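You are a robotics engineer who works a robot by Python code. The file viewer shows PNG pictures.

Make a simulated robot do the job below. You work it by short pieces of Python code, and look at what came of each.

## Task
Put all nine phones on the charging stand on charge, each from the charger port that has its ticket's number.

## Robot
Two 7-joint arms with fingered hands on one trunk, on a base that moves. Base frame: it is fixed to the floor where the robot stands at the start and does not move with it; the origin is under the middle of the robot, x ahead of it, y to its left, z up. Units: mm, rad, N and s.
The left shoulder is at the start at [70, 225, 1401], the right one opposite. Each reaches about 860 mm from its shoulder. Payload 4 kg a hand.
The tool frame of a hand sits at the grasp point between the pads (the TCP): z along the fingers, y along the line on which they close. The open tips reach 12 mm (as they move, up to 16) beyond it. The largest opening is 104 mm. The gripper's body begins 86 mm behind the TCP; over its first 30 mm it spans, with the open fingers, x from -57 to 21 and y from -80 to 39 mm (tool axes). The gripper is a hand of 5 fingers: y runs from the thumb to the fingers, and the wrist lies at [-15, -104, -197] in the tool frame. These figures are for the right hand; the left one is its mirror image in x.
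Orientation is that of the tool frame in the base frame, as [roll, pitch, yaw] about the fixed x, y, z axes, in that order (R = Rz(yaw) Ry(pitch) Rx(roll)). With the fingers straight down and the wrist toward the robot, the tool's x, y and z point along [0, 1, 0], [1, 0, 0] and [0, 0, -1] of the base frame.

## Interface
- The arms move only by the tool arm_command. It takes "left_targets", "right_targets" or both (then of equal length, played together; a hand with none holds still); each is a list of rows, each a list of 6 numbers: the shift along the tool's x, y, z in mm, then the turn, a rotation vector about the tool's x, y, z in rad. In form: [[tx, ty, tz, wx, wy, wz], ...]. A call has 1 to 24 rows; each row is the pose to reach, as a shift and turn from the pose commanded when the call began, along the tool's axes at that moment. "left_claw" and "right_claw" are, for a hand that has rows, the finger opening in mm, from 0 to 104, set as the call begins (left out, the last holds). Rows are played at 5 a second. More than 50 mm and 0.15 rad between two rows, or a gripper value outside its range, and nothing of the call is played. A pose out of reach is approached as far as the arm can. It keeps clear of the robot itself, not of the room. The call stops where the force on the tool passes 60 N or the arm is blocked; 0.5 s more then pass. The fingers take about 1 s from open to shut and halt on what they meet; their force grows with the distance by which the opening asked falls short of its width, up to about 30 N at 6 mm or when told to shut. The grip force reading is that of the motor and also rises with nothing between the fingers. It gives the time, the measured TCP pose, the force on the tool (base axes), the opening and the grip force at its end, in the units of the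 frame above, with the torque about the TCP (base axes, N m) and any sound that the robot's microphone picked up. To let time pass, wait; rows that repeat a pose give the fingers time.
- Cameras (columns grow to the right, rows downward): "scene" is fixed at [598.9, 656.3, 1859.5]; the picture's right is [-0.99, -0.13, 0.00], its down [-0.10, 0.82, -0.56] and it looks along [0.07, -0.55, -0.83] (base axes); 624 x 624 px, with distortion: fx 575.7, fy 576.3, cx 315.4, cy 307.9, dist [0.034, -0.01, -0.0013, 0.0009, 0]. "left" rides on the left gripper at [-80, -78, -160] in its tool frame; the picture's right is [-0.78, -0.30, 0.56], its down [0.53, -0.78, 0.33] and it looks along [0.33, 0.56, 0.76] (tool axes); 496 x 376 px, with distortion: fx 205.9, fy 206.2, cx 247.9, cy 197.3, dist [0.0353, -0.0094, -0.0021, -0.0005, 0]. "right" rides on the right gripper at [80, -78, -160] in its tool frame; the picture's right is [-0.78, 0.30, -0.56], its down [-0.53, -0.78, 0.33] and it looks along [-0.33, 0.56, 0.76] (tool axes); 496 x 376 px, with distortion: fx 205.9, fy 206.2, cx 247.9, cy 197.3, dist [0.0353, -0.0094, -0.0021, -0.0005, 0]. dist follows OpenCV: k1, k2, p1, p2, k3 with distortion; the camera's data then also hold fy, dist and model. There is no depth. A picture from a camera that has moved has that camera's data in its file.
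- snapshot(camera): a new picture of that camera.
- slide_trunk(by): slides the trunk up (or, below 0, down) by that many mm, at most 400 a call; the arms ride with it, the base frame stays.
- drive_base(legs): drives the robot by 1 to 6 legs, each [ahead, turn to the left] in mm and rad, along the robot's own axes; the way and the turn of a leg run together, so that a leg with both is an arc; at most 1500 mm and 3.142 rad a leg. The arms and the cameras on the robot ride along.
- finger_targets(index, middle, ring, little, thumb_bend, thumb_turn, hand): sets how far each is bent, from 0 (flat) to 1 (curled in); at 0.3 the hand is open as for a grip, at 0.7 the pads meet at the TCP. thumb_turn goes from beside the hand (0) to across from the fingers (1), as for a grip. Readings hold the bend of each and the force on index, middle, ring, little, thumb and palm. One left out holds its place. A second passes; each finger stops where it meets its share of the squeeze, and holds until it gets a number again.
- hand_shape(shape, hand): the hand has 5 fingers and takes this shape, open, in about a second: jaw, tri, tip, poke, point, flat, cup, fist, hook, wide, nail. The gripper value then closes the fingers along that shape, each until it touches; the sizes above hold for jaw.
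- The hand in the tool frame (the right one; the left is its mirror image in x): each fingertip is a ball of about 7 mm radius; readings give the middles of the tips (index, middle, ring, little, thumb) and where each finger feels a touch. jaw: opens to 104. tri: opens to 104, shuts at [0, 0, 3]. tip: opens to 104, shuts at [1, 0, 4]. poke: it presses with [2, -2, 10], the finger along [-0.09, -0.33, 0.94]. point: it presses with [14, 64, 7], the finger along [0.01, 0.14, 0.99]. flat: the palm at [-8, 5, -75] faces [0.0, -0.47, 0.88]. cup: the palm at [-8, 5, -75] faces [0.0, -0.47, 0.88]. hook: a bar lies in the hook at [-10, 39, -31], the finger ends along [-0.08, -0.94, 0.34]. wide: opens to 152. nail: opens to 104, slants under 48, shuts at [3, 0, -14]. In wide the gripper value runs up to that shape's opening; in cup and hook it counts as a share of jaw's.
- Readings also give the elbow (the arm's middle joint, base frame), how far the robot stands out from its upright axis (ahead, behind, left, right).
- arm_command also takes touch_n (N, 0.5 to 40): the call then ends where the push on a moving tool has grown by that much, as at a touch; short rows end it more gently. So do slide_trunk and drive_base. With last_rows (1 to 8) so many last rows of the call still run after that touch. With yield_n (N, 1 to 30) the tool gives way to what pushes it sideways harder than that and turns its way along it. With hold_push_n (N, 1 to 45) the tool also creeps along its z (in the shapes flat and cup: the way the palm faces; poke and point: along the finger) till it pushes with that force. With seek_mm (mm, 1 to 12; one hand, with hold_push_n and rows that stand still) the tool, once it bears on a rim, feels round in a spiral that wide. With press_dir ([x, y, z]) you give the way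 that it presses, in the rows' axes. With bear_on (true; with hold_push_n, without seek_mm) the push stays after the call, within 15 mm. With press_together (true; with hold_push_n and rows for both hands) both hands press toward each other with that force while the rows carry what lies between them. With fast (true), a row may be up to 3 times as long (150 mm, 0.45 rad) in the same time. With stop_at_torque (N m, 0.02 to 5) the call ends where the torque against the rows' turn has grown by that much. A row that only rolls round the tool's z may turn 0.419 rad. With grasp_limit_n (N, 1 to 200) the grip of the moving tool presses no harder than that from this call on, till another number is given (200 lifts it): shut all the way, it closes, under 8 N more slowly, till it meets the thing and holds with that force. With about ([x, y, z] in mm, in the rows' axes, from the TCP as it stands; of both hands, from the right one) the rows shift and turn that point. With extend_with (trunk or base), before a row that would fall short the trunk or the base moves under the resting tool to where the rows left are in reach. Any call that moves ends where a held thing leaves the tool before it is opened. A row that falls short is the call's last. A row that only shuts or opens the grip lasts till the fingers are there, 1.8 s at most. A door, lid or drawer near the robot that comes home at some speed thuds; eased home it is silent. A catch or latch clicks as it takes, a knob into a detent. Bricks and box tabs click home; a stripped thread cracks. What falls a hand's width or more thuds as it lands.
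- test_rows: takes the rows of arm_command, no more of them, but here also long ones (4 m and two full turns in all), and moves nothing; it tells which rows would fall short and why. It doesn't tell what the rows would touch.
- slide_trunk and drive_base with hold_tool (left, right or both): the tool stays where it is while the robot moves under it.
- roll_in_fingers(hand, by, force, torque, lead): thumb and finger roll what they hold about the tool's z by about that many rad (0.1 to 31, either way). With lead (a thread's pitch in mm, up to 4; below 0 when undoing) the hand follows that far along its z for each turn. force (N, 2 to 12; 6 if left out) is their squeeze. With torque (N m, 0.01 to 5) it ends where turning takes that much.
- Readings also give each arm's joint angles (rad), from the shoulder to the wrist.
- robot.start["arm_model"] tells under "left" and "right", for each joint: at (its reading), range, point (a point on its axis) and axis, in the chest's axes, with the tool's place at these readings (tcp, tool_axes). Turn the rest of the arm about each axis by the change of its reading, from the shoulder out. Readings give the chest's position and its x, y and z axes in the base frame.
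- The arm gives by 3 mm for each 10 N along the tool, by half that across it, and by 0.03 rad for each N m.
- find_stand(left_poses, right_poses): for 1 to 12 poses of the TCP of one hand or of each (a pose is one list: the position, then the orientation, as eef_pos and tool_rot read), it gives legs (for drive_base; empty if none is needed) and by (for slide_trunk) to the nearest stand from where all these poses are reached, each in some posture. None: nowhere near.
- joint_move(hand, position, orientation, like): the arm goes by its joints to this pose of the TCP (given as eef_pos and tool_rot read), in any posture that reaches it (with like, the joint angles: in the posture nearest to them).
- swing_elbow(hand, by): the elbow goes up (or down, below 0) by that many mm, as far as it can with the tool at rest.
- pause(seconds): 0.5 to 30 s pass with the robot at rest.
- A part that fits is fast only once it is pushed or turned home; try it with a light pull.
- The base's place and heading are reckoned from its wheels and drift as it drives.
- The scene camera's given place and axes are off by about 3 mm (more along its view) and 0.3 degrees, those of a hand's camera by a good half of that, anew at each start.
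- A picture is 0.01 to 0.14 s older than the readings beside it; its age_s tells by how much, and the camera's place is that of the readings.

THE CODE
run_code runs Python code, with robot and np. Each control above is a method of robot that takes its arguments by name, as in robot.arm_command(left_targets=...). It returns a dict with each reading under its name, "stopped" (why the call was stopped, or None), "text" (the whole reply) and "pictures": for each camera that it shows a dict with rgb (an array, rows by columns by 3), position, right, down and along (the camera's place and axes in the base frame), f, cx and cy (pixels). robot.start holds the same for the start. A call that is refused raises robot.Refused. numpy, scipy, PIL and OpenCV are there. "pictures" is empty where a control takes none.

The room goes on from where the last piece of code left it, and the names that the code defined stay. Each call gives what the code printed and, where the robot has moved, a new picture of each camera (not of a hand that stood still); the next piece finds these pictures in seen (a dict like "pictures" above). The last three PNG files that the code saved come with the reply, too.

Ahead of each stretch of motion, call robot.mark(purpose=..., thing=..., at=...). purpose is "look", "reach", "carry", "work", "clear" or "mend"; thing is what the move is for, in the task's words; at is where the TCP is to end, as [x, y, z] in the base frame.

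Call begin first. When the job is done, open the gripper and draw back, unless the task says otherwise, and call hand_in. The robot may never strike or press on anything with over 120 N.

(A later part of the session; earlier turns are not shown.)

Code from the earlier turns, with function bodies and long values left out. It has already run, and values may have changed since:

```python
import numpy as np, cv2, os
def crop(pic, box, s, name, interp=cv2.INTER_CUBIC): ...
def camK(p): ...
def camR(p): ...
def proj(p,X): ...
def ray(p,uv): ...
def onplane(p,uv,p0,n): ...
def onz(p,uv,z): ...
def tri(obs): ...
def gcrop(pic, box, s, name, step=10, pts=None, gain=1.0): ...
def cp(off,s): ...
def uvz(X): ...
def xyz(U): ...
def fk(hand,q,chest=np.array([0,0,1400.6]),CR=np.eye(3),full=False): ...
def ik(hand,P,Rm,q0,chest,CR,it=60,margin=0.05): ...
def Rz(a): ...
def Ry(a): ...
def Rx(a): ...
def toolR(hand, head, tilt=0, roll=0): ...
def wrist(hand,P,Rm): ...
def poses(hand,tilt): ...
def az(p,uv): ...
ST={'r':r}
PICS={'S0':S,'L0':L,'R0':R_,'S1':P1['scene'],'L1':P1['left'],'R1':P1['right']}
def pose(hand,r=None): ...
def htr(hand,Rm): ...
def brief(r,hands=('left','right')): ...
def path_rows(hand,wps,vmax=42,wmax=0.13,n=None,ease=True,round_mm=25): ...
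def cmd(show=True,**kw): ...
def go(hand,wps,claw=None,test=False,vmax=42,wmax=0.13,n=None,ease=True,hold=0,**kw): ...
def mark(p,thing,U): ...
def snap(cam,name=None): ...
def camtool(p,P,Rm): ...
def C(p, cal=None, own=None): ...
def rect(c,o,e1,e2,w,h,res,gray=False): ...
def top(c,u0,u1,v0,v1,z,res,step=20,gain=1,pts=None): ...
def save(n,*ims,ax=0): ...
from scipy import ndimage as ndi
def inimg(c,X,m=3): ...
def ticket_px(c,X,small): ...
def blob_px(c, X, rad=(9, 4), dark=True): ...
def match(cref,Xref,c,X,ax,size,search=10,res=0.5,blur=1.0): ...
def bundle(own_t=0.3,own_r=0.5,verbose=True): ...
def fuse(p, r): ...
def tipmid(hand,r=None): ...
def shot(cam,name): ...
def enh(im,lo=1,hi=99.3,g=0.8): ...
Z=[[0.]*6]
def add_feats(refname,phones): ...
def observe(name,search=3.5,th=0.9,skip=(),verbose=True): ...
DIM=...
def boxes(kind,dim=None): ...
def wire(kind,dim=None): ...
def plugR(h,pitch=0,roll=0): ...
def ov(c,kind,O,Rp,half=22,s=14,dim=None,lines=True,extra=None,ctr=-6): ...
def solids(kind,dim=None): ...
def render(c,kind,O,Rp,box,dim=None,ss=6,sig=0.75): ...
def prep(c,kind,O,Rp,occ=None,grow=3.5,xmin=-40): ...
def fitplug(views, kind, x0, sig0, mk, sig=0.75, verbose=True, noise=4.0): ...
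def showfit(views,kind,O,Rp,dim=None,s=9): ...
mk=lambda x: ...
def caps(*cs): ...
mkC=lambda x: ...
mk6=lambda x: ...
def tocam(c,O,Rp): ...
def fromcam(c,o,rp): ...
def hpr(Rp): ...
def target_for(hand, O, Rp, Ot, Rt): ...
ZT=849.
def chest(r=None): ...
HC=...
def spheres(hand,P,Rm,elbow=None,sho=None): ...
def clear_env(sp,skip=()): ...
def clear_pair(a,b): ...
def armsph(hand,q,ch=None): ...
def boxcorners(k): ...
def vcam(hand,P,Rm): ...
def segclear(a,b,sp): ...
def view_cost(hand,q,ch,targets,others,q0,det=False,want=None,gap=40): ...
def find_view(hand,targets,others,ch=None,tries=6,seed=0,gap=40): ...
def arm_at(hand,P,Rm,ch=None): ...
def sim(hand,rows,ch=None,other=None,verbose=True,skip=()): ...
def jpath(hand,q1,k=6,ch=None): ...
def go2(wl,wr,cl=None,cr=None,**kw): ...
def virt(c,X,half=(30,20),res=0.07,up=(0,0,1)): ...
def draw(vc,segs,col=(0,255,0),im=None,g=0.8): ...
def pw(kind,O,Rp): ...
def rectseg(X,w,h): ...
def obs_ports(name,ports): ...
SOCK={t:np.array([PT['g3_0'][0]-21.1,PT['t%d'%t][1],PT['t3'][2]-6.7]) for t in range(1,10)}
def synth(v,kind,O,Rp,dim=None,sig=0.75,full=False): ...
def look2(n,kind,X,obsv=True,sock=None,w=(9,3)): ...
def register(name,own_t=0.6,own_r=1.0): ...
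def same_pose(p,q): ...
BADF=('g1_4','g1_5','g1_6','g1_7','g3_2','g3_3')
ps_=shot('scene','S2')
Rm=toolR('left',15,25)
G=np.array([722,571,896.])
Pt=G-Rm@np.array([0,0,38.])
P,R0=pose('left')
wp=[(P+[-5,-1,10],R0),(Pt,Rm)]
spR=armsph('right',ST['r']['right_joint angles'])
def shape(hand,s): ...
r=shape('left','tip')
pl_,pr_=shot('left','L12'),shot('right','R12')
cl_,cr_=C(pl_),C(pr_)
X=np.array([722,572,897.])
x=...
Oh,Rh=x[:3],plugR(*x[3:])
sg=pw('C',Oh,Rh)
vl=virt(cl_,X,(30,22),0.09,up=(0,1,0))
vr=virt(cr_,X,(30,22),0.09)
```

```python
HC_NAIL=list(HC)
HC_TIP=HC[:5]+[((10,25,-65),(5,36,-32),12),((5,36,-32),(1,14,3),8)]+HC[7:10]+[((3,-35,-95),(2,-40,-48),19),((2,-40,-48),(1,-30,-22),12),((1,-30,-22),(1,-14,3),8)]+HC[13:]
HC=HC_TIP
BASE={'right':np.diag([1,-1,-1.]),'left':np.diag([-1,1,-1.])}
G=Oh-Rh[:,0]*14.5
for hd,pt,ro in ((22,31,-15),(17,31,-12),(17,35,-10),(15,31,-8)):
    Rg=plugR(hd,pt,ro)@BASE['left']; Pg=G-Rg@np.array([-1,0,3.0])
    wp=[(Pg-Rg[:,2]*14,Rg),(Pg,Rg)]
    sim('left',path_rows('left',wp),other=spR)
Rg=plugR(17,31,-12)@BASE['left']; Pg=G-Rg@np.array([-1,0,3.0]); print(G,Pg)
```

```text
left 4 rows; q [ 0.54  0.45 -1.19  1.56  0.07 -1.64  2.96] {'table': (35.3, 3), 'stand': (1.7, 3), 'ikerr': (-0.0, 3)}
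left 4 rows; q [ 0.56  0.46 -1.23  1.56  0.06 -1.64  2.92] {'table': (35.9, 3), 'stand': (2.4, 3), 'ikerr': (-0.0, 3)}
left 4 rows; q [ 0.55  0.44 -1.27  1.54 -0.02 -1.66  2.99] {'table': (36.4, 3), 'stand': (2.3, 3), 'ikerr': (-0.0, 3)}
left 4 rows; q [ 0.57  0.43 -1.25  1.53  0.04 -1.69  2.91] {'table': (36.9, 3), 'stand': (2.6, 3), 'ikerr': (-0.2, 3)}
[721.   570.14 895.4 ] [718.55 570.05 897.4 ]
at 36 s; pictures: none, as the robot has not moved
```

```python
mark('mend','phone plug of the left white cable',Pg)
r=go('left',[(Pg-Rg[:,2]*18,Rg),(Pg,Rg)],claw=22,n=7)
CNT=[12]
def both(X,kind=None,pose_=None,name='a.png',half=(30,22),res=0.09,extra=[],obs='right',ref=None,skip=None):
    CNT[0]+=1; n=CNT[0]; wk='left' if obs=='right' else 'right'
    pw_=shot(wk,wk[0].upper()+str(n)); po=shot(obs,obs[0].upper()+str(n))
    if ref: same_pose(po,PICS[ref])
    observe(pw_['name'],skip=BADF,verbose=False); register(pw_['name'])
    cw,co=C(pw_),C(po); return cw,co
def show2(cw,co,X,sg,name='a.png',half=(30,22),res=0.09):
    vl=virt(cw,X,half,res,up=(0,1,0) if cw['cam']=='left' else (0,-1,0)); vr=virt(co,X,half,res)
    save(name,np.concatenate([draw(vl,[]),draw(vr,[])],1),np.concatenate([draw(vl,sg),draw(vr,sg)],1))
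def tipsegs(hand):
    P,Rm=pose(hand); t=np.array(ST['r'][hand+'_fingertips'])[[0,4]]@Rm.T+P
    return [(t[0],t[1])]+[(a-e,a+e) for a in t for e in np.eye(3)*1.5]
cw,co=both(X,ref='R8'); show2(cw,co,X,pw('C',Oh,Rh)+tipsegs('left'))
```

```text
t 38.4 stopped None
  left P [717.  570.5 899.7] h/t/r [ 10.7  31.7 -10.4] F [-1.1 -0.2  0.2] w 21.4 g 0.1 tips [-1.2, 13.1, 3.1] [-1.1, -16.4, 2.2] ff [0.1, 0.1, 0.0, 0.0, 0.0, 0.1] elb [ 391.  685. 1118.] q [ 0.42  0.4  -1.02  1.57 -0.09 -1.64  2.78]
  >> left joints allow a turn about the tool's z of: [3.665, -1.396]
L13 own [ 0.15  0.16  0.78  0.28 -0.33  0.37] rms px 0.13
at 39 s; pictures: scene, left, a.png
```

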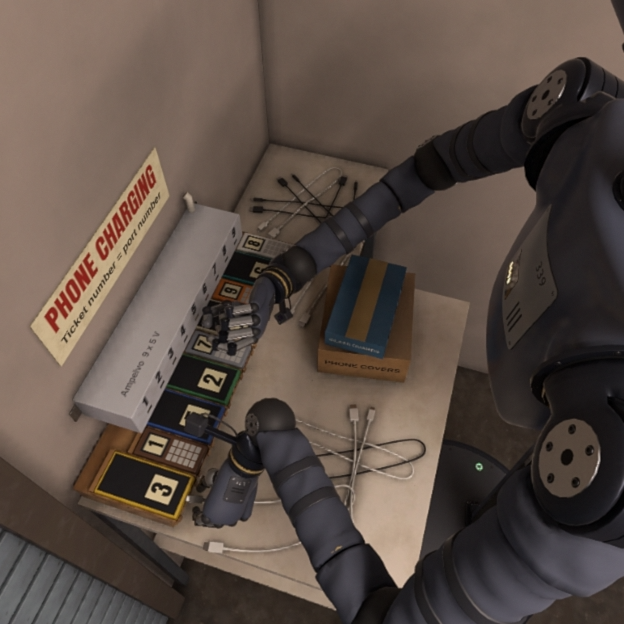

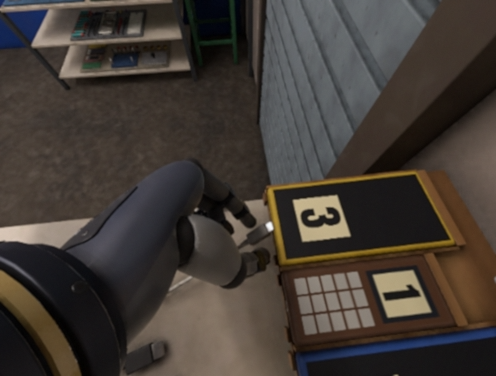

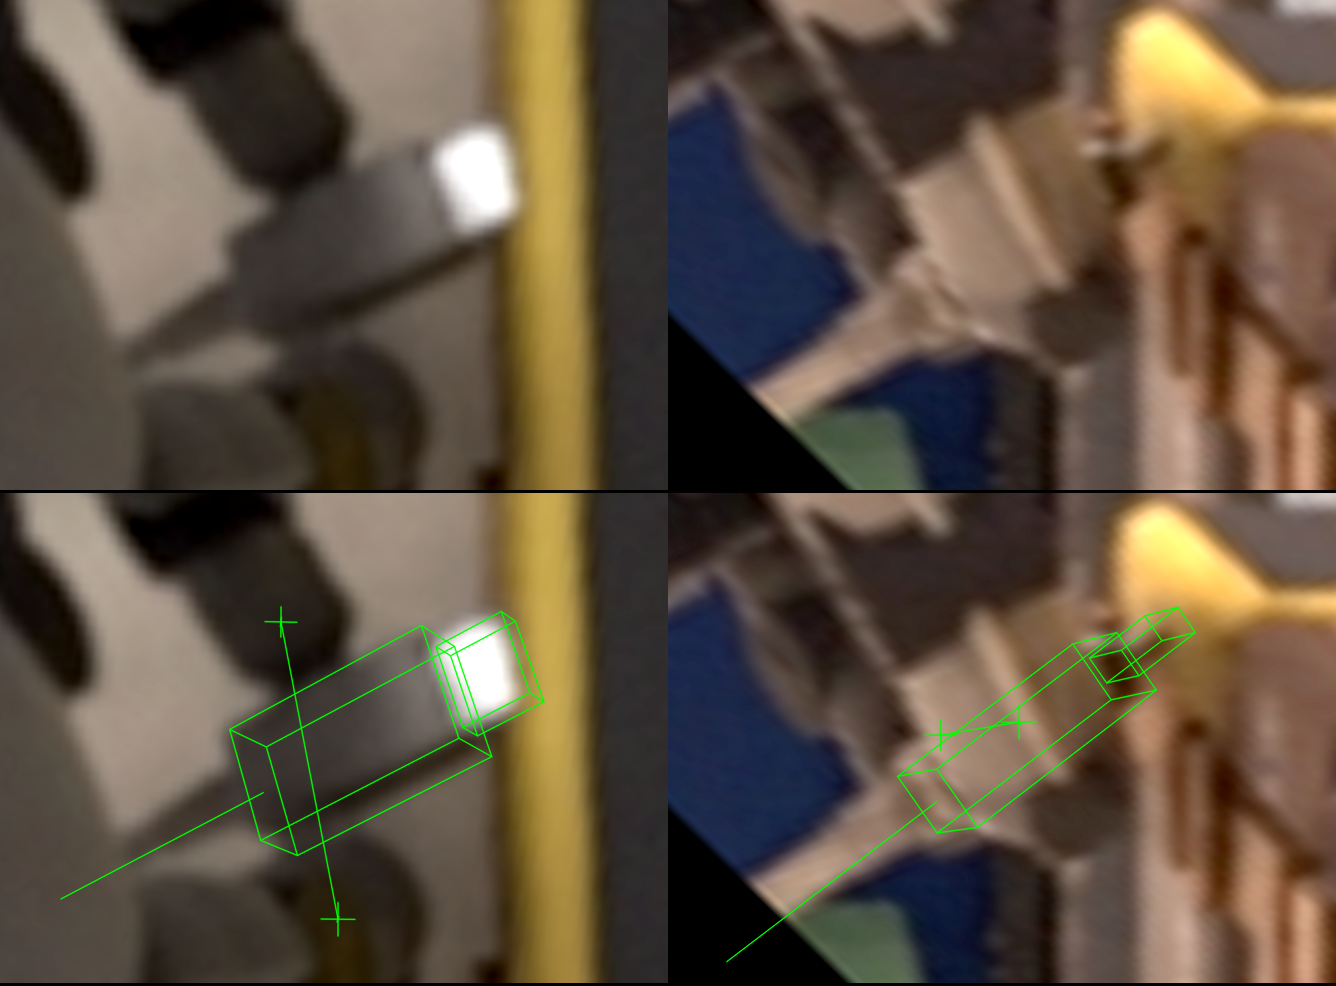

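```python
r=cmd(left_targets=[[-0.5,1.5,0,0,0,0]]*2,left_claw=0,grasp_limit_n=20)
print(r.get('left_touch'))
cw,co=both(X,ref='R8'); show2(cw,co,X,pw('C',Oh,Rh)+tipsegs('left'))
```

```text
t 39.6 stopped None
  left P [718.6 572.  898.3] h/t/r [ 10.7  31.7 -10.4] F [-1.  -0.1  0. ] w 6.9 g 19.7 tips [-0.3, 10.1, 3.8] [0.3, -11.9, 2.9] ff [6.6, 0.0, 0.0, 0.0, 6.3, 0.1] elb [ 383.  679. 1118.] q [ 0.39  0.39 -0.98  1.57 -0.13 -1.64  2.74]
  >> left joints allow a turn about the tool's z of: [3.665, -1.396]
[[-1.8, 5.2, 3.8], None, None, None, [0.0, -7.3, 2.9]]
L14 own [-0.61 -0.32  0.23  0.15 -1.11 -0.21] rms px 0.22
at 40 s; pictures: scene, left, a.png
```

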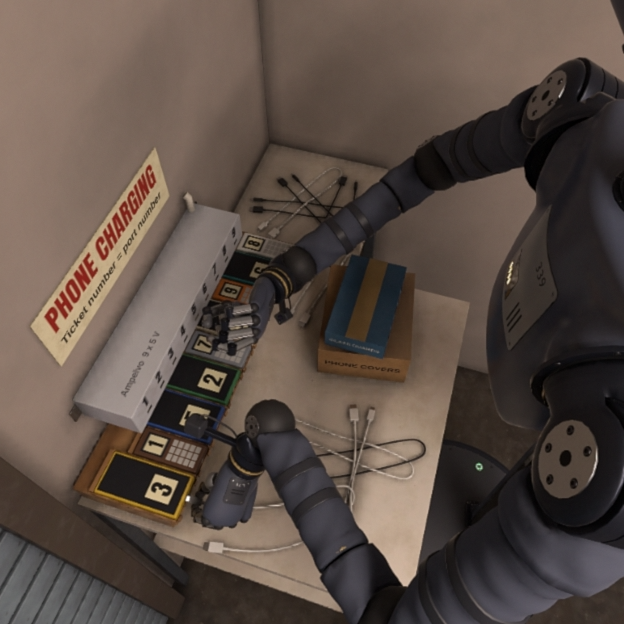

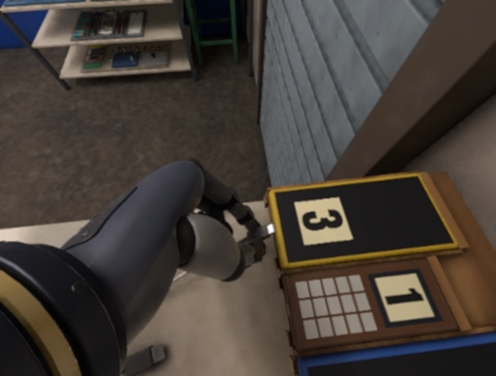

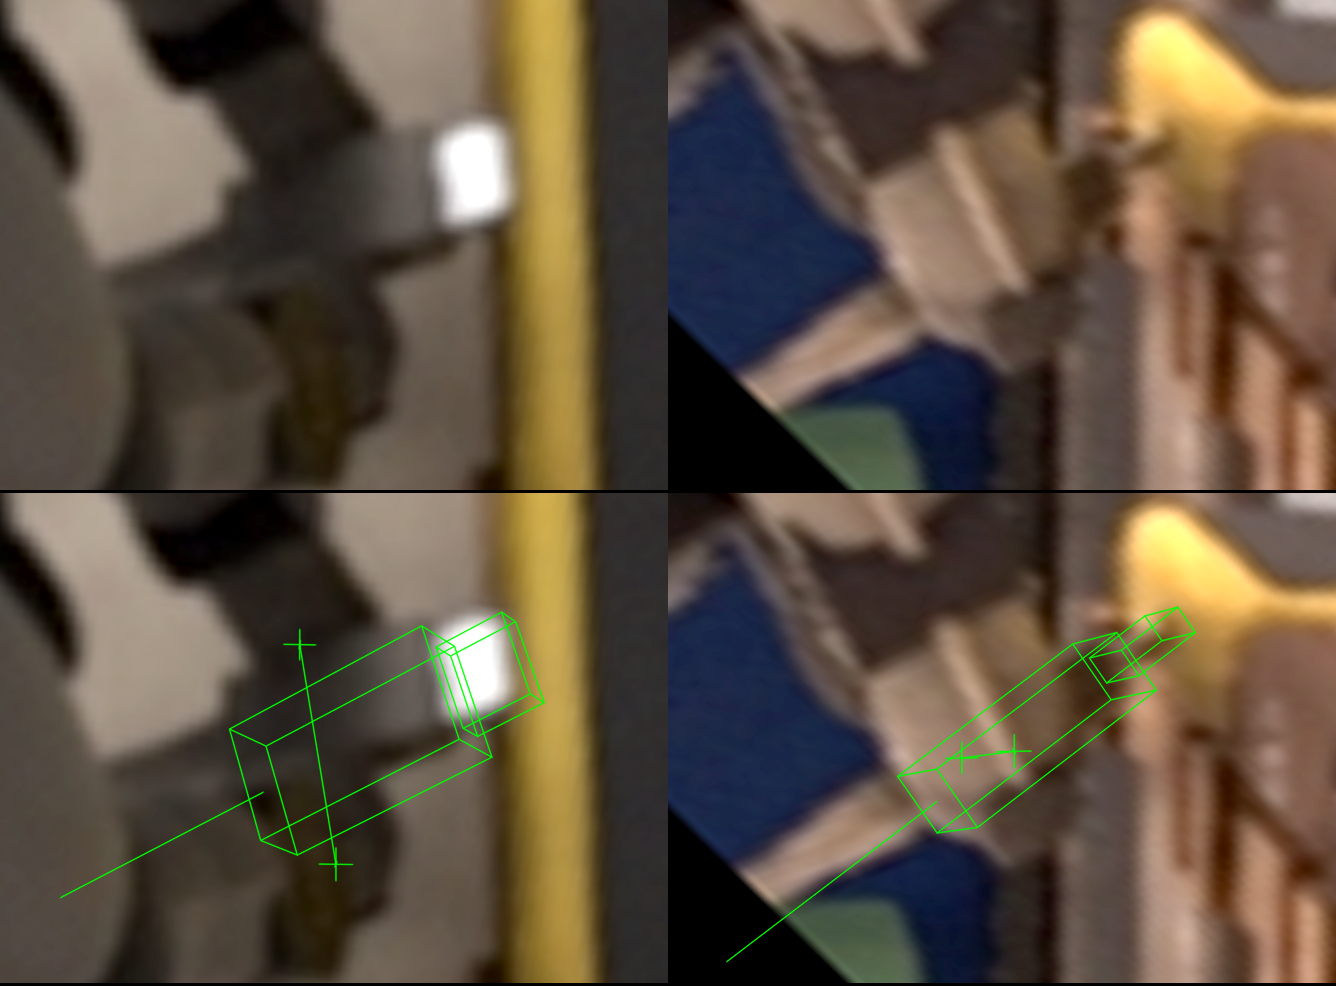

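```python
Oh=np.array([731.7,576,903.3]); Rh=plugR(15,31,-12)
INH=tocam(cw,Oh,Rh)
T1=target_for('left',Oh,Rh,Oh-Rh[:,0]*3,plugR(12,26,-10)); T2=target_for('left',Oh,Rh,SOCK[3]-[6.8+5,0,0],np.eye(3))
print(htr('left',T2[1])); sim('left',path_rows('left',[T1,T2]),other=spR)
mark('carry','phone plug to the socket of phone 3',T2[0])
r=go('left',[T1,T2]); print(r.get('left_touch'))
cw,co=both(X,ref='R8'); Oh,Rh=fromcam(cw,*INH); print(Oh,hpr(Rh))
show2(cw,co,Oh-[4,0,0],pw('C',Oh,Rh)+rectseg(SOCK[3],9,3))
```

```text
[1.71 0.49 0.94]
left 7 rows; q [ 0.62  0.29 -1.03  1.35  0.15 -1.92  2.23] {'table': (36.7, 0), 'stand': (4.3, 0), 'charger': (27.7, 6), 'other': (35.6, 6), 'ikerr': (-0.2, 6)}
t 41.8 stopped None
  left P [710.2 575.6 908.8] h/t/r [1.8 0.4 1.1] F [-0.8 -0.1 -0.7] w 6.0 g 20.0 tips [-0.3, 10.1, 3.8] [-0.6, -10.6, 2.0] ff [19.0, 0.0, 0.0, 0.0, 19.0, 0.1] elb [ 452.  655. 1144.] q [ 0.61  0.28 -1.    1.35  0.13 -1.92  2.21]
  >> left joints allow a turn about the tool's z of: [2.269, -0.873]
[[-0.8, 6.0, 4.3], None, None, None, [-0.3, -6.1, 2.9]]
L15 own [-0.53 -0.42 -0.1  -0.36 -0.81 -1.77] rms px 0.28
[726.14 576.76 905.89] [-0.09  0.01  0.15]
at 42 s; pictures: scene, left, a.png
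```

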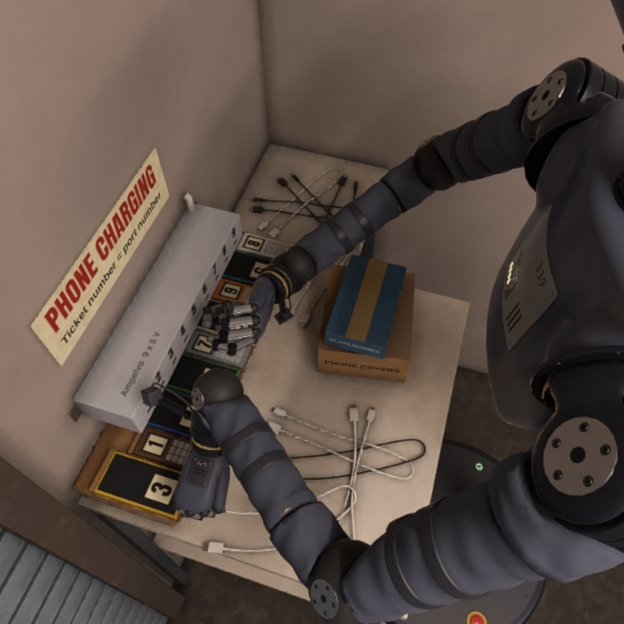

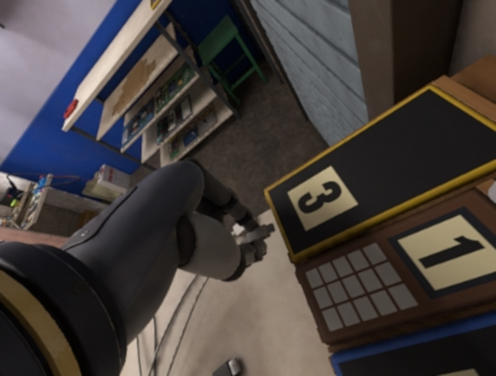

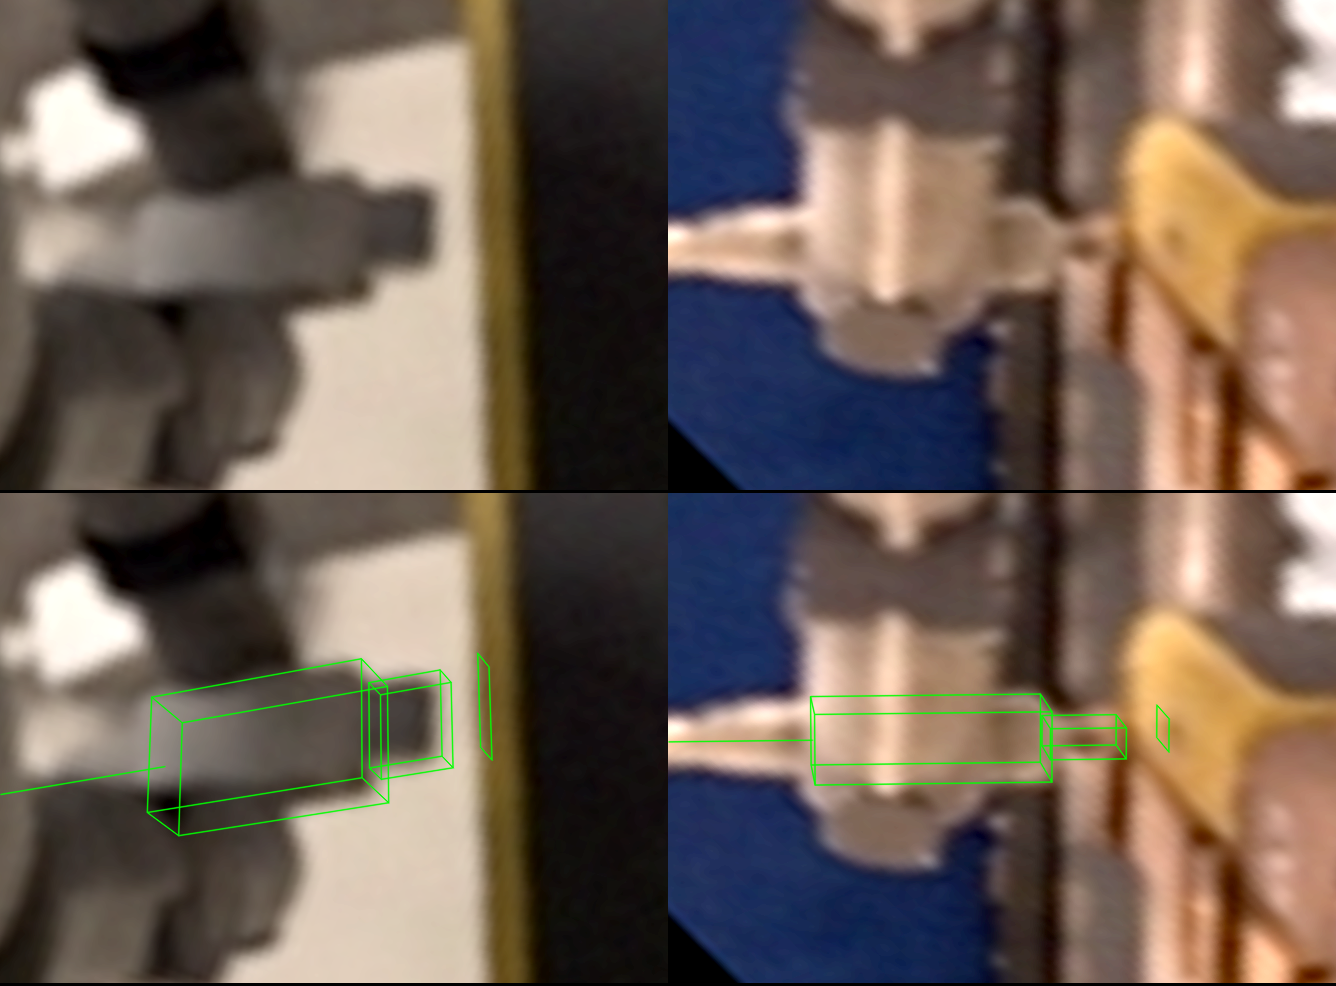

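```python
def capmask(c,a,b,r_):
    m=np.zeros(c['rgb'].shape[:2],bool); 
    q=proj(c,np.array([a,b])); x0,y0=np.maximum(q.min(0)-40,0).astype(int); x1,y1=np.minimum(q.max(0)+40,[m.shape[1],m.shape[0]]).astype(int)
    if x1<=x0 or y1<=y0: return m
    yy,xx=np.mgrid[y0:y1,x0:x1]; d=ray(c,np.c_[xx.ravel(),yy.ravel()]); best=np.full(len(d),1e9)
    for t in np.linspace(0,1,14):
        X=a+(b-a)*t-c['position']; best=np.minimum(best,np.linalg.norm(X-(d@X)[:,None]*d,axis=1))
    m[y0:y1,x0:x1]=(best<r_).reshape(yy.shape); return m
def fingermask(c,hand,which=(0,4),r_=8.5,own=False):
    P,Rm=pose(hand); t=np.array(ST['r'][hand+'_fingertips']); m=False
    for i in which:
        s=1 if i==0 else -1
        m=m|capmask(c,P+Rm@(t[i]+[0,0,2]),P+Rm@(t[i]+[0,s*(13 if i==0 else 8),-24]),r_)
    return m
def fit2(cw,co,kind,O,Rp,sig0=(1.5,1.5,1.5,4,4,4),it=1,wo=2):
    hand=cw['cam']; x=np.r_[O,hpr(Rp)]
    for _ in range(it):
        vs=[prep(cw,kind,x[:3],plugR(*x[3:]),fingermask(cw,hand,r_=6.3),grow=3)]
        if co is not None: vs.append(prep(co,kind,x[:3],plugR(*x[3:]),fingermask(co,hand,r_=9.8),grow=2)); vs[1]['w']=wo
        for v in vs: v['ao']=False
        x=fitplug(vs,kind,x,sig0,mk6)
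    return x[:3],plugR(*x[3:]),vs
Oh2,Rh2,vs=fit2(cw,co,'C',Oh+[-0.7,0,0],Rh,it=2)
show2(cw,co,Oh-[4,0,0],pw('C',Oh2,Rh2)+rectseg(SOCK[3],9,3)); save('b.png',*showfit(vs,'C',Oh2,Rh2),ax=1)
```

```text
fit [725.16 576.83 906.73  -2.83  -0.6  -16.05] sd [0.09 0.1  0.18 0.4  0.61 0.91] rms 10.7
 fit [724.95 577.38 905.62  -2.05  -2.66 -16.62] sd [0.09 0.09 0.16 0.39 0.59 0.85] rms 10.7
at 42 s; pictures: a.png, b.png
```

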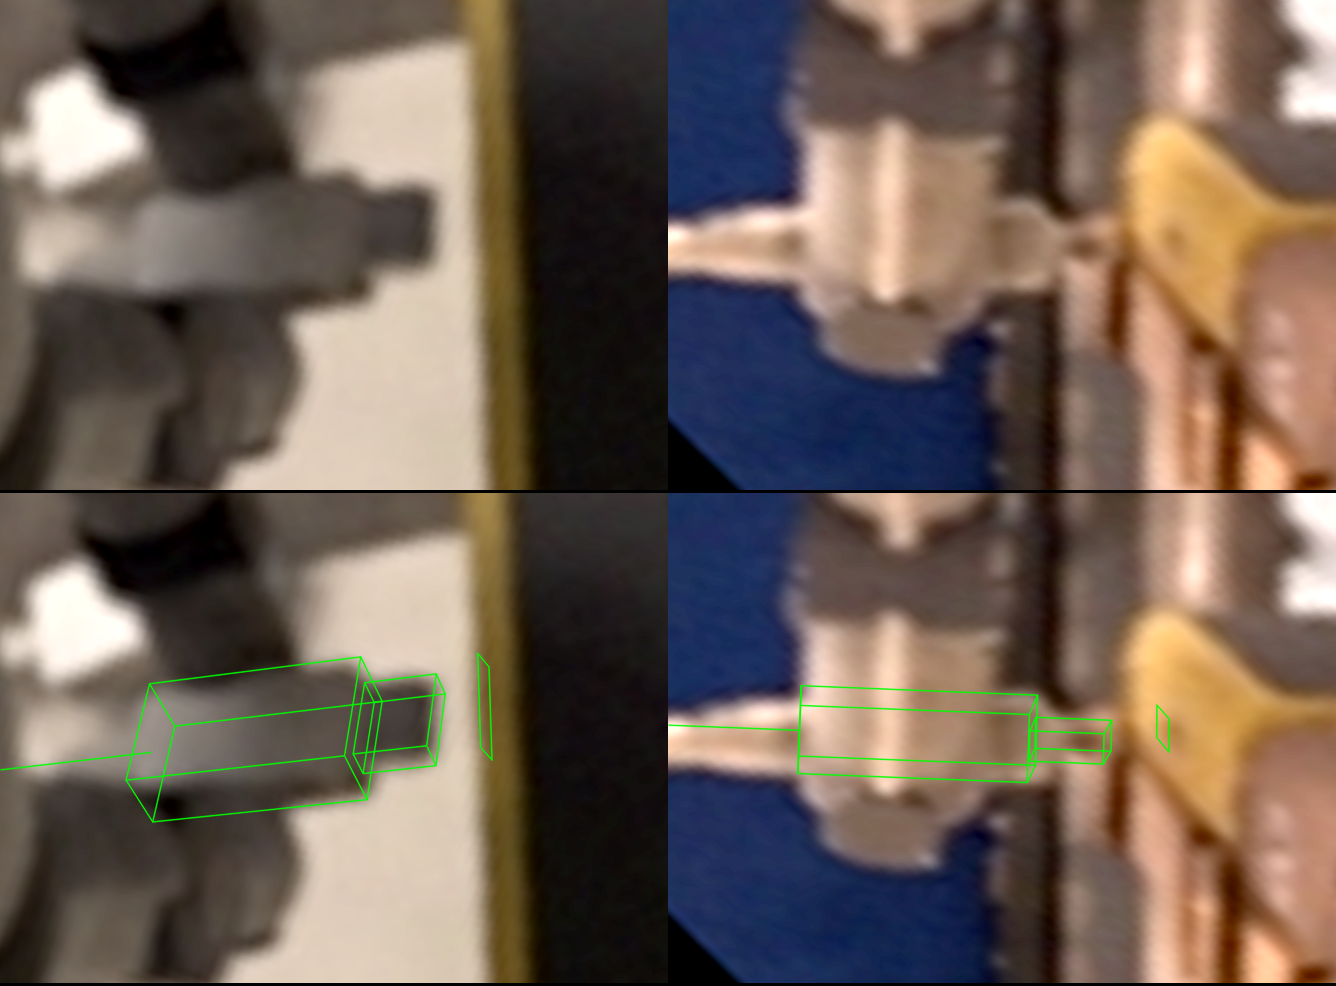

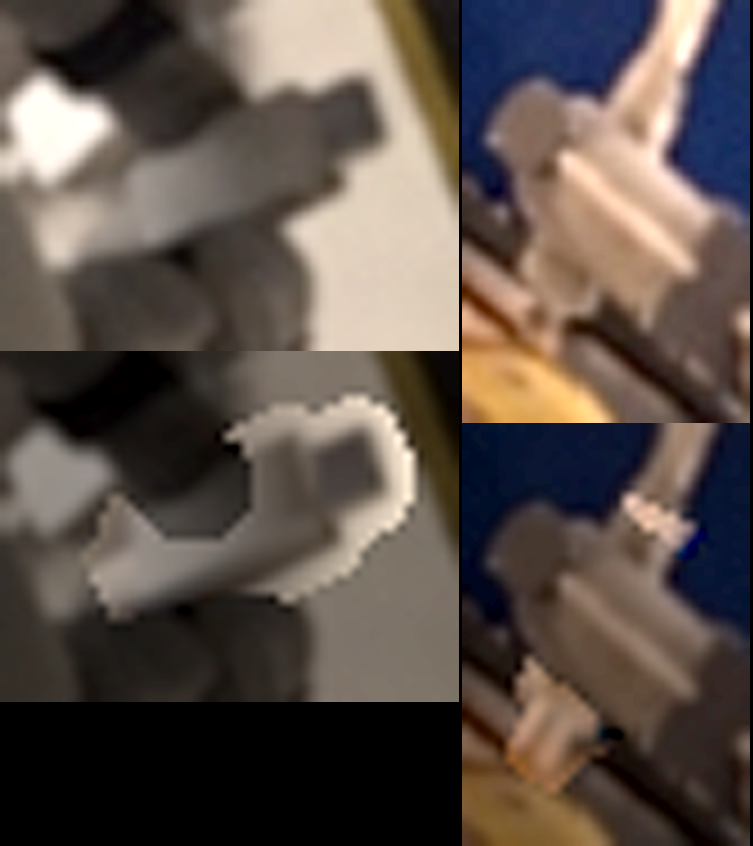

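```python
Oh=np.array([725.1,577.3,905.8]); Rh=plugR(-5,-0.5,-3)
INH=tocam(cw,Oh,Rh)
T1=target_for('left',Oh,Rh,SOCK[3]-[6.8+1.0,0,0],np.eye(3))
mark('work','phone plug into phone 3',T1[0]+[8,0,0])
r=go('left',[T1],n=3)
def push(hand,f=12,seek=2.0,n=3):
    P,Rm=pose(hand); pd=[float(a) for a in Rm.T@np.array([1.,0,0])]
    kw={hand+'_targets':Z*n}
    if seek: kw['seek_mm']=seek
    r=cmd(hold_push_n=f,press_dir=pd,**kw); print('  moved',(pose(hand)[0]-P).round(1),'mean F',uvz(r.get(hand+'_mean force',[0,0,0])).round(1),r.get(hand+'_touch')); return r
r=push('left',12,2.0)
cw,co=both(X,ref='R8'); Oh,Rh=fromcam(cw,*INH); print(Oh,hpr(Rh))
show2(cw,co,Oh-[4,0,0],pw('C',Oh,Rh)+rectseg(SOCK[3],9,3))
```

```text
t 43.0 stopped None
  left P [714.8 574.7 911.4] h/t/r [6.9 1.1 3.9] F [ 0.6  0.1 -0.2] w 6.0 g 20.2 tips [-0.3, 10.1, 3.8] [-1.2, -10.8, 2.5] ff [18.8, 0.0, 0.0, 0.0, 18.8, 0.0] elb [ 463.  638. 1144.] q [ 0.63  0.23 -1.02  1.26  0.11 -1.96  2.29]
  >> left joints allow a turn about the tool's z of: [2.443, -0.873]
t 47.2 stopped stopped in row 3 (left hand): it sank and bears again, or is held from two sides; the commanded pose is now the measured one
  left P [722.  574.  910.1] h/t/r [ 7.5 -0.4  3.8] F [-5.5  0.4  0.4] w 5.3 g 20.3 tips [-0.3, 10.1, 3.8] [-1.2, -10.8, 2.5] ff [18.7, 0.0, 0.1, 0.0, 18.2, 0.0] elb [ 470.  633. 1147.] q [ 0.65  0.2  -1.    1.2   0.12 -1.96  2.26]
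  >> left joints allow a turn about the tool's z of: [2.443, -1.047] | the left tool went since the first touch: [4.7, -1.3, -0.4] | heard: snap | stopped in row 3 (left hand): it sank and bears again, or is held from two sides; the commanded pose is now the measured one
  moved [ 7.3 -0.7 -1.3] mean F [-5.9 -0.  -0.3] [[-1.0, 5.9, 4.2], None, None, None, [-1.4, -5.7, 3.1]]
L16 own [ 0.22 -0.03  1.18 -0.59 -0.55 -1.88] rms px 0.20
[736.27 576.76 905.04] [ 0.77 -1.51 -0.51]
at 47 s; pictures: scene, left, a.png
```

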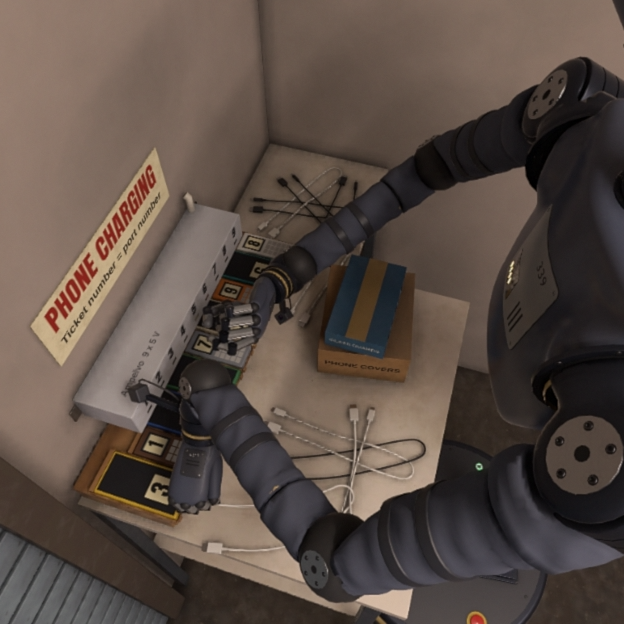

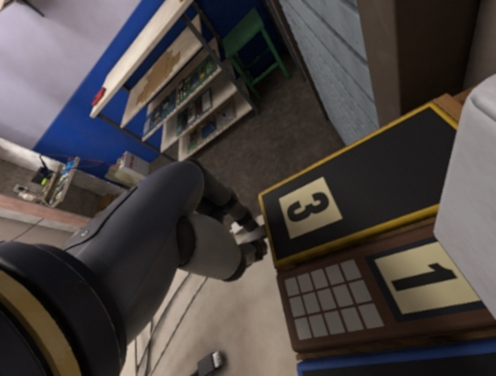

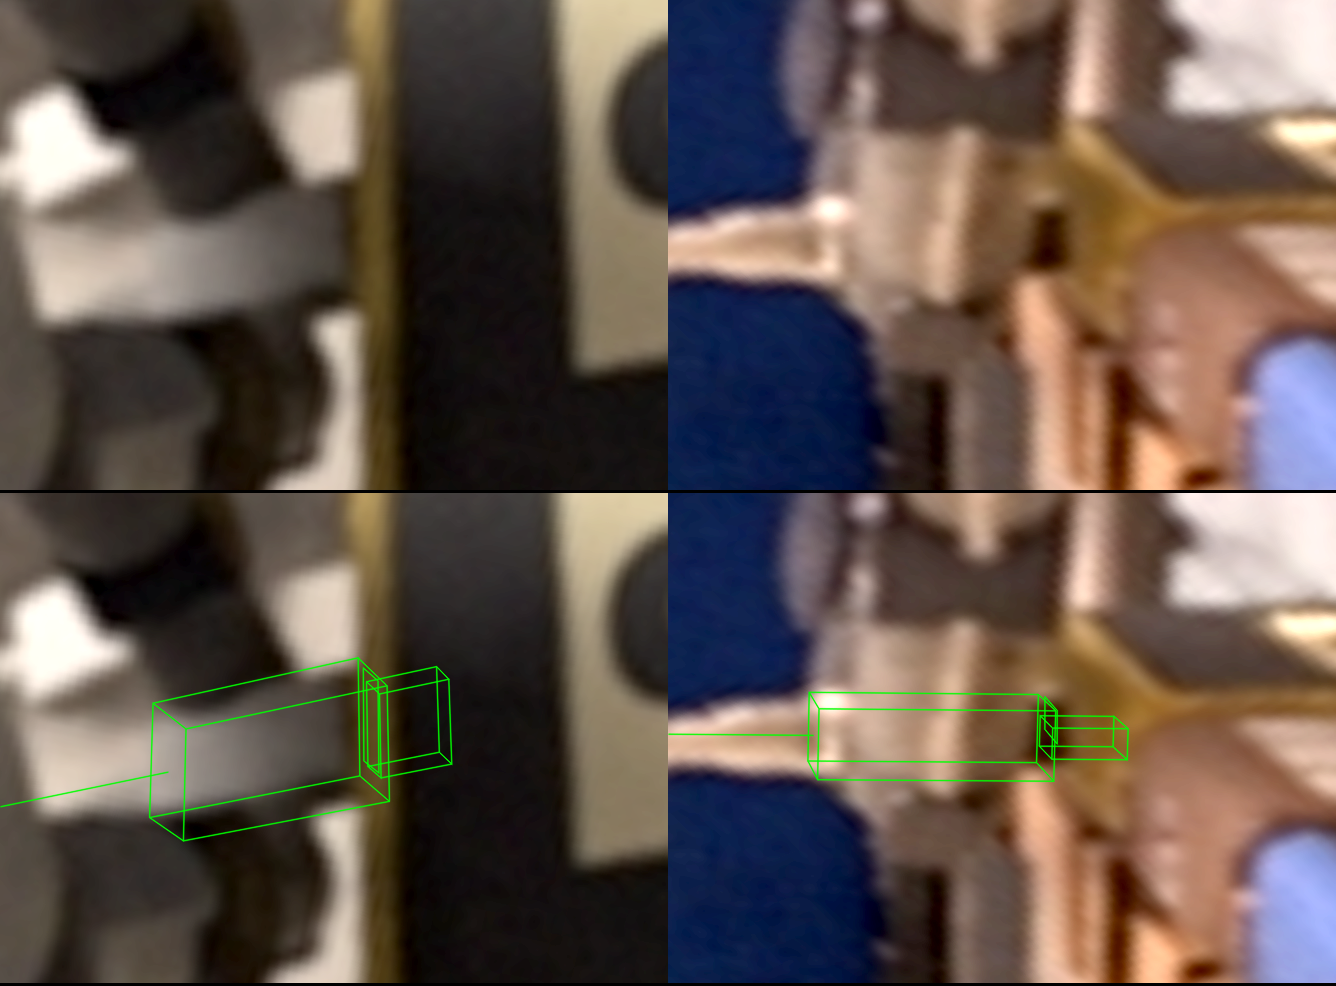

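```python
def tug(hand,d=2.5):
    P,Rm=pose(hand); r=go(hand,[(P-[d,0,0],Rm)],n=3,ease=False,hold=2)
    print('  tug: moved',(pose(hand)[0]-P).round(1),'mean F',uvz(r.get(hand+'_mean force',[0,0,0])).round(1)); return r
mark('work','light pull on the plug in phone 3',pose('left')[0]-[2.5,0,0])
r=tug('left',2.5)
```

```text
t 48.3 stopped None
  left P [721.2 574.7 909.6] h/t/r [ 7.3 -0.1  3.6] F [-1.4 -0.6  0. ] w 5.3 g 19.7 tips [-1.0, 9.1, 4.6] [-1.1, -10.5, 2.3] ff [18.5, 0.0, 0.1, 0.0, 18.5, 0.0] elb [ 471.  630. 1149.] q [ 0.65  0.21 -1.    1.21  0.12 -1.96  2.26]
  >> left joints allow a turn about the tool's z of: [2.443, -0.873]
  tug: moved [-0.8  0.7 -0.5] mean F [-1.4  0.4  0.4]
at 48 s; pictures: scene
```

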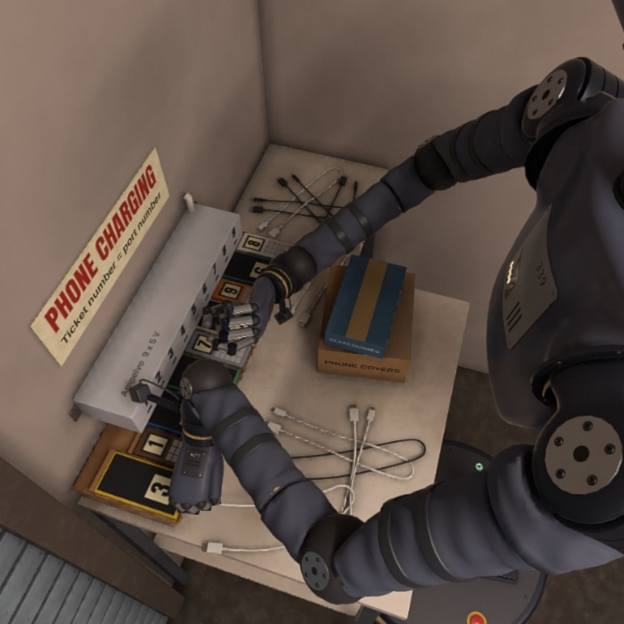

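```python
r=tug('left',2.3)
```

```text
t 49.4 stopped None
  left P [719.3 574.4 910.7] h/t/r [ 7.3 -0.1  3.6] F [ 0.9 -1.9 -1.4] w 5.6 g 20.3 tips [-1.0, 9.1, 4.6] [-1.8, -10.8, 1.8] ff [18.6, 0.0, 0.1, 0.1, 19.2, 0.0] elb [ 466.  635. 1146.] q [ 0.65  0.22 -1.    1.22  0.12 -1.96  2.27]
  >> left joints allow a turn about the tool's z of: [2.443, -0.873]
  tug: moved [-1.9 -0.3  1.1] mean F [ 1.4 -0.6 -0.6]
at 49 s; pictures: scene
```

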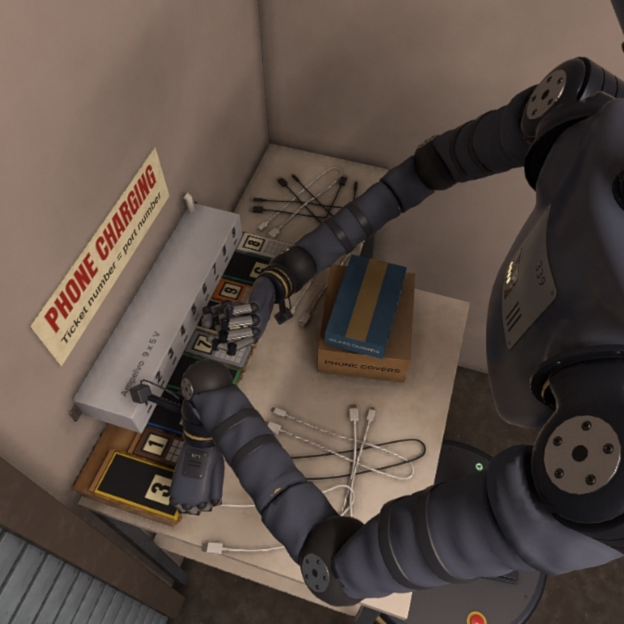

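```python
P,Rm=pose('left')
ps_=shot('scene','S3'); cs_=C(ps_)
vS=[prep(cs_,'A',np.array([684,622,853.]),plugR(8),None,grow=2.5)]
x=fitplug(vS,'A',[684,622,853,8,0,0],[3,3,.05,6,.05,.05],mk6)
OA,RA=x[:3],plugR(x[3])
def grasp_pose(hand,O,h,back,tilt,zc,roll=0):
    Rg=toolR(hand,h,tilt,roll); G=np.array(O,float)-Rz(h)[:,0]*back; G[2]=zc
    return G-Rg@np.array([0,-0.3,3.0]),Rg
Pg,Rg=grasp_pose('left',OA,x[3],14.5,20,ZT+8+22)
wp=[(P+[-2,0,8],Rm),(P+[-8,4,22],Rm),(Pg+[3,-6,25],Rg),(Pg,Rg)]
sim('left',path_rows('left',wp),other=spR)
mark('clear','phone plug in phone 3',P)
r=cmd(left_targets=[[0.]*6],left_claw=26,show=False)
mark('reach','USB-A plug of the cable of phone 3',Pg)
r=go('left',wp,vmax=25)
def one(hand):
    CNT[0]+=1; p=shot(hand,hand[0].upper()+str(CNT[0])); observe(p['name'],skip=BADF,verbose=False); register(p['name']); return C(p)
cw=one('left')
save('a.png',ov(cw,'A',OA,RA,35,9,extra=tipsegs('left')),ov(cw,'A',OA,RA,35,9,lines=False),ax=1)
```

```text
fit [685.61 623.45 853.    12.65   0.01   0.02] sd [0.09 0.09 0.05 0.3  0.05 0.05] rms 11.3
left 6 rows; q [ 0.43  0.47 -1.06  1.55 -0.01 -1.79  2.66] {'table': (22.4, 5), 'stand': (12.4, 0), 'charger': (32.7, 0), 'other': (29.9, 0), 'ikerr': (-0.3, 0)}
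t 52.8 stopped None
  left P [670.9 620.3 881.9] h/t/r [12.5 19.9  0.1] F [-0.4  0.1  0. ] w 25.4 g 0.0 tips [-0.2, 19.4, 3.0] [0.2, -20.6, 3.2] ff [0.1, 0.0, 0.0, 0.0, 0.1, 0.0] elb [ 399.  711. 1142.] q [ 0.49  0.5  -1.16  1.55  0.08 -1.79  2.72]
  >> left joints allow a turn about the tool's z of: [6.283, -1.396]
L17 own [ 0.82 -0.88 -0.22  0.14  0.17 -0.28] rms px 0.11
at 53 s; pictures: scene, left, a.png
```

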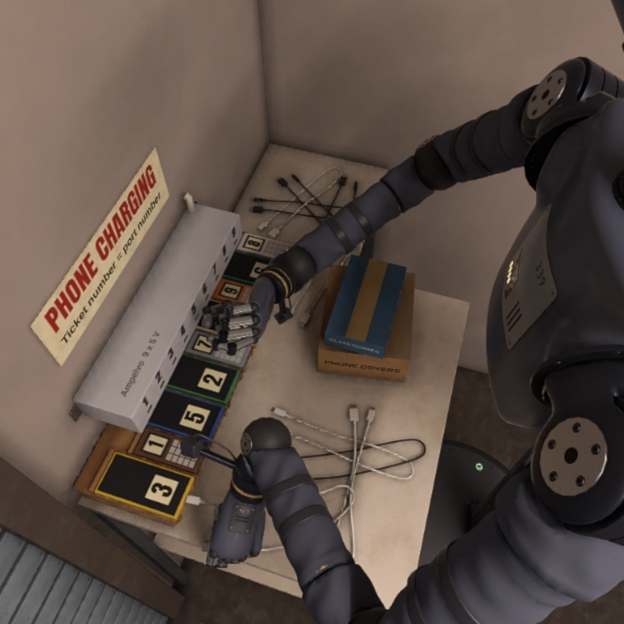

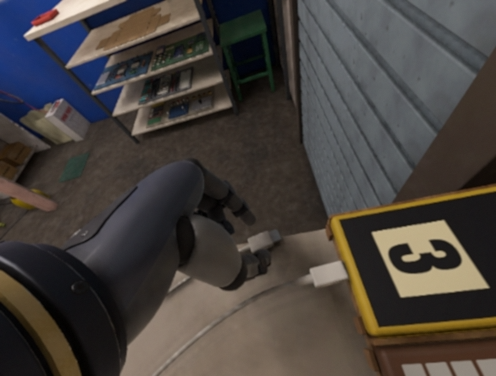

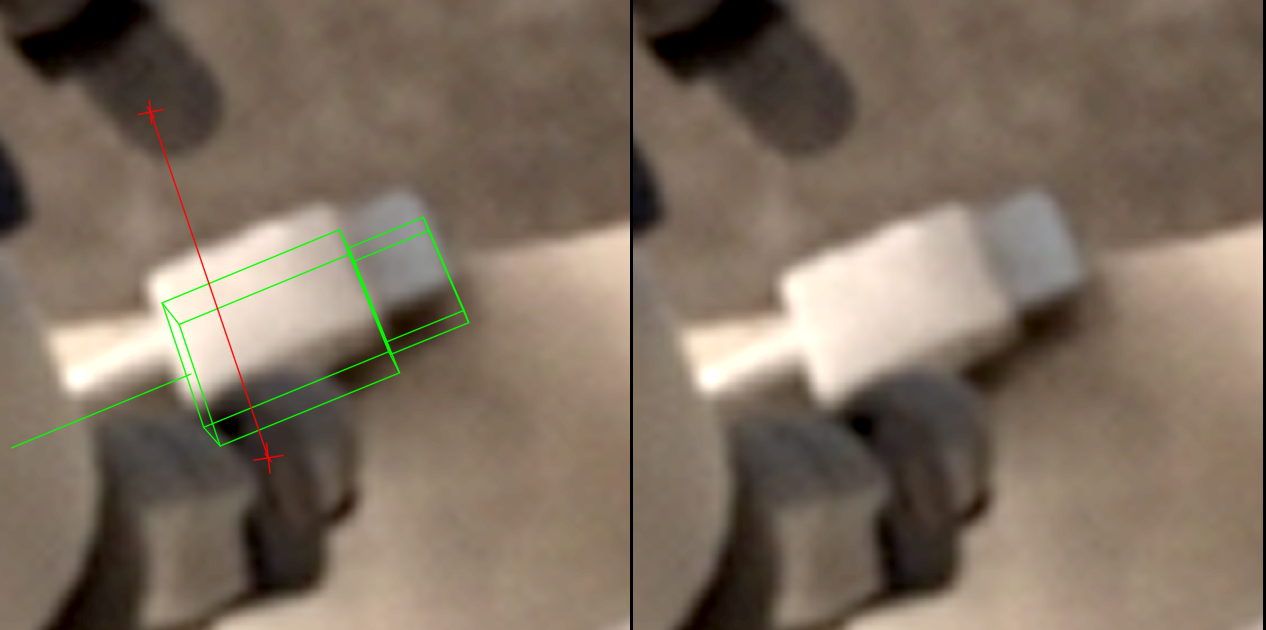

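```python
def edge_v(c,u0,u1,z,v0=615,v1=650):
    g=rect(c,[(u0+u1)/2,(v0+v1)/2,z],[0,-1,0],[-1,0,0],v1-v0,u1-u0,0.2).astype(float).mean(2); g=(g/255)**2.2
    pr=g.mean(0); d=np.gradient(ndi.gaussian_filter1d(pr,3)); i=d.argmax(); return v1-i*0.2
for k,(u0,u1) in {'L2':(690,715),'L3':(690,725),'L6':(690,725),'L12':(710,735),'L17':(712,735),'L1':(660,720),'L0':(380,420),'S0':(660,720)}.items():
    c=C(PICS[k]); print(k,c['position'].round(0),[round(edge_v(c,u0,u1,z),1) for z in (845,849,853,857)])
vs=[prep(cw,'A',OA+[0,3,0],RA,fingermask(cw,'left',r_=7),grow=3),vS[0]]; vs[1]['w']=1.5
x=fitplug(vs,'A',[685,626,853,13,0,0],[3,3,5,6,3,3],mk6)
save('a.png',*showfit(vs,'A',x[:3],plugR(*x[3:])),ax=1)
ps_=shot('scene','S4'); save('b.png',top(C(PICS['S3']),620,760,560,660,853,0.2,step=10),top(cw,620,760,560,660,853,0.2,step=10),ax=1)
```

```text
L2 [ 578.  420. 1108.] [np.float64(631.4), np.float64(628.2), np.float64(625.0), np.float64(621.8)]
L3 [ 742.  521. 1017.] [np.float64(630.6), np.float64(628.2), np.float64(625.6), np.float64(623.0)]
L6 [ 742.  521. 1038.] [np.float64(630.4), np.float64(628.2), np.float64(626.0), np.float64(623.6)]
L12 [ 731.  492. 1106.] [np.float64(629.8), np.float64(627.6), np.float64(625.6), np.float64(623.4)]
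L17 [ 708.  550. 1059.] [np.float64(629.4), np.float64(627.8), np.float64(626.4), np.float64(624.8)]
L1 [ 626.  465. 1445.] [np.float64(629.2), np.float64(628.2), np.float64(627.2), np.float64(626.0)]
L0 [ 376.  173. 1444.] [np.float64(629.8), np.float64(626.8), np.float64(623.8), np.float64(620.8)]
S0 [ 461.  766. 1859.] [np.float64(628.2), np.float64(628.6), np.float64(629.2), np.float64(629.8)]
 fit [683.99 627.15 851.73  12.14  -2.37  -5.07] sd [0.07 0.09 0.22 0.26 0.71 0.77] rms 4.1
at 53 s; pictures: a.png, b.png
```

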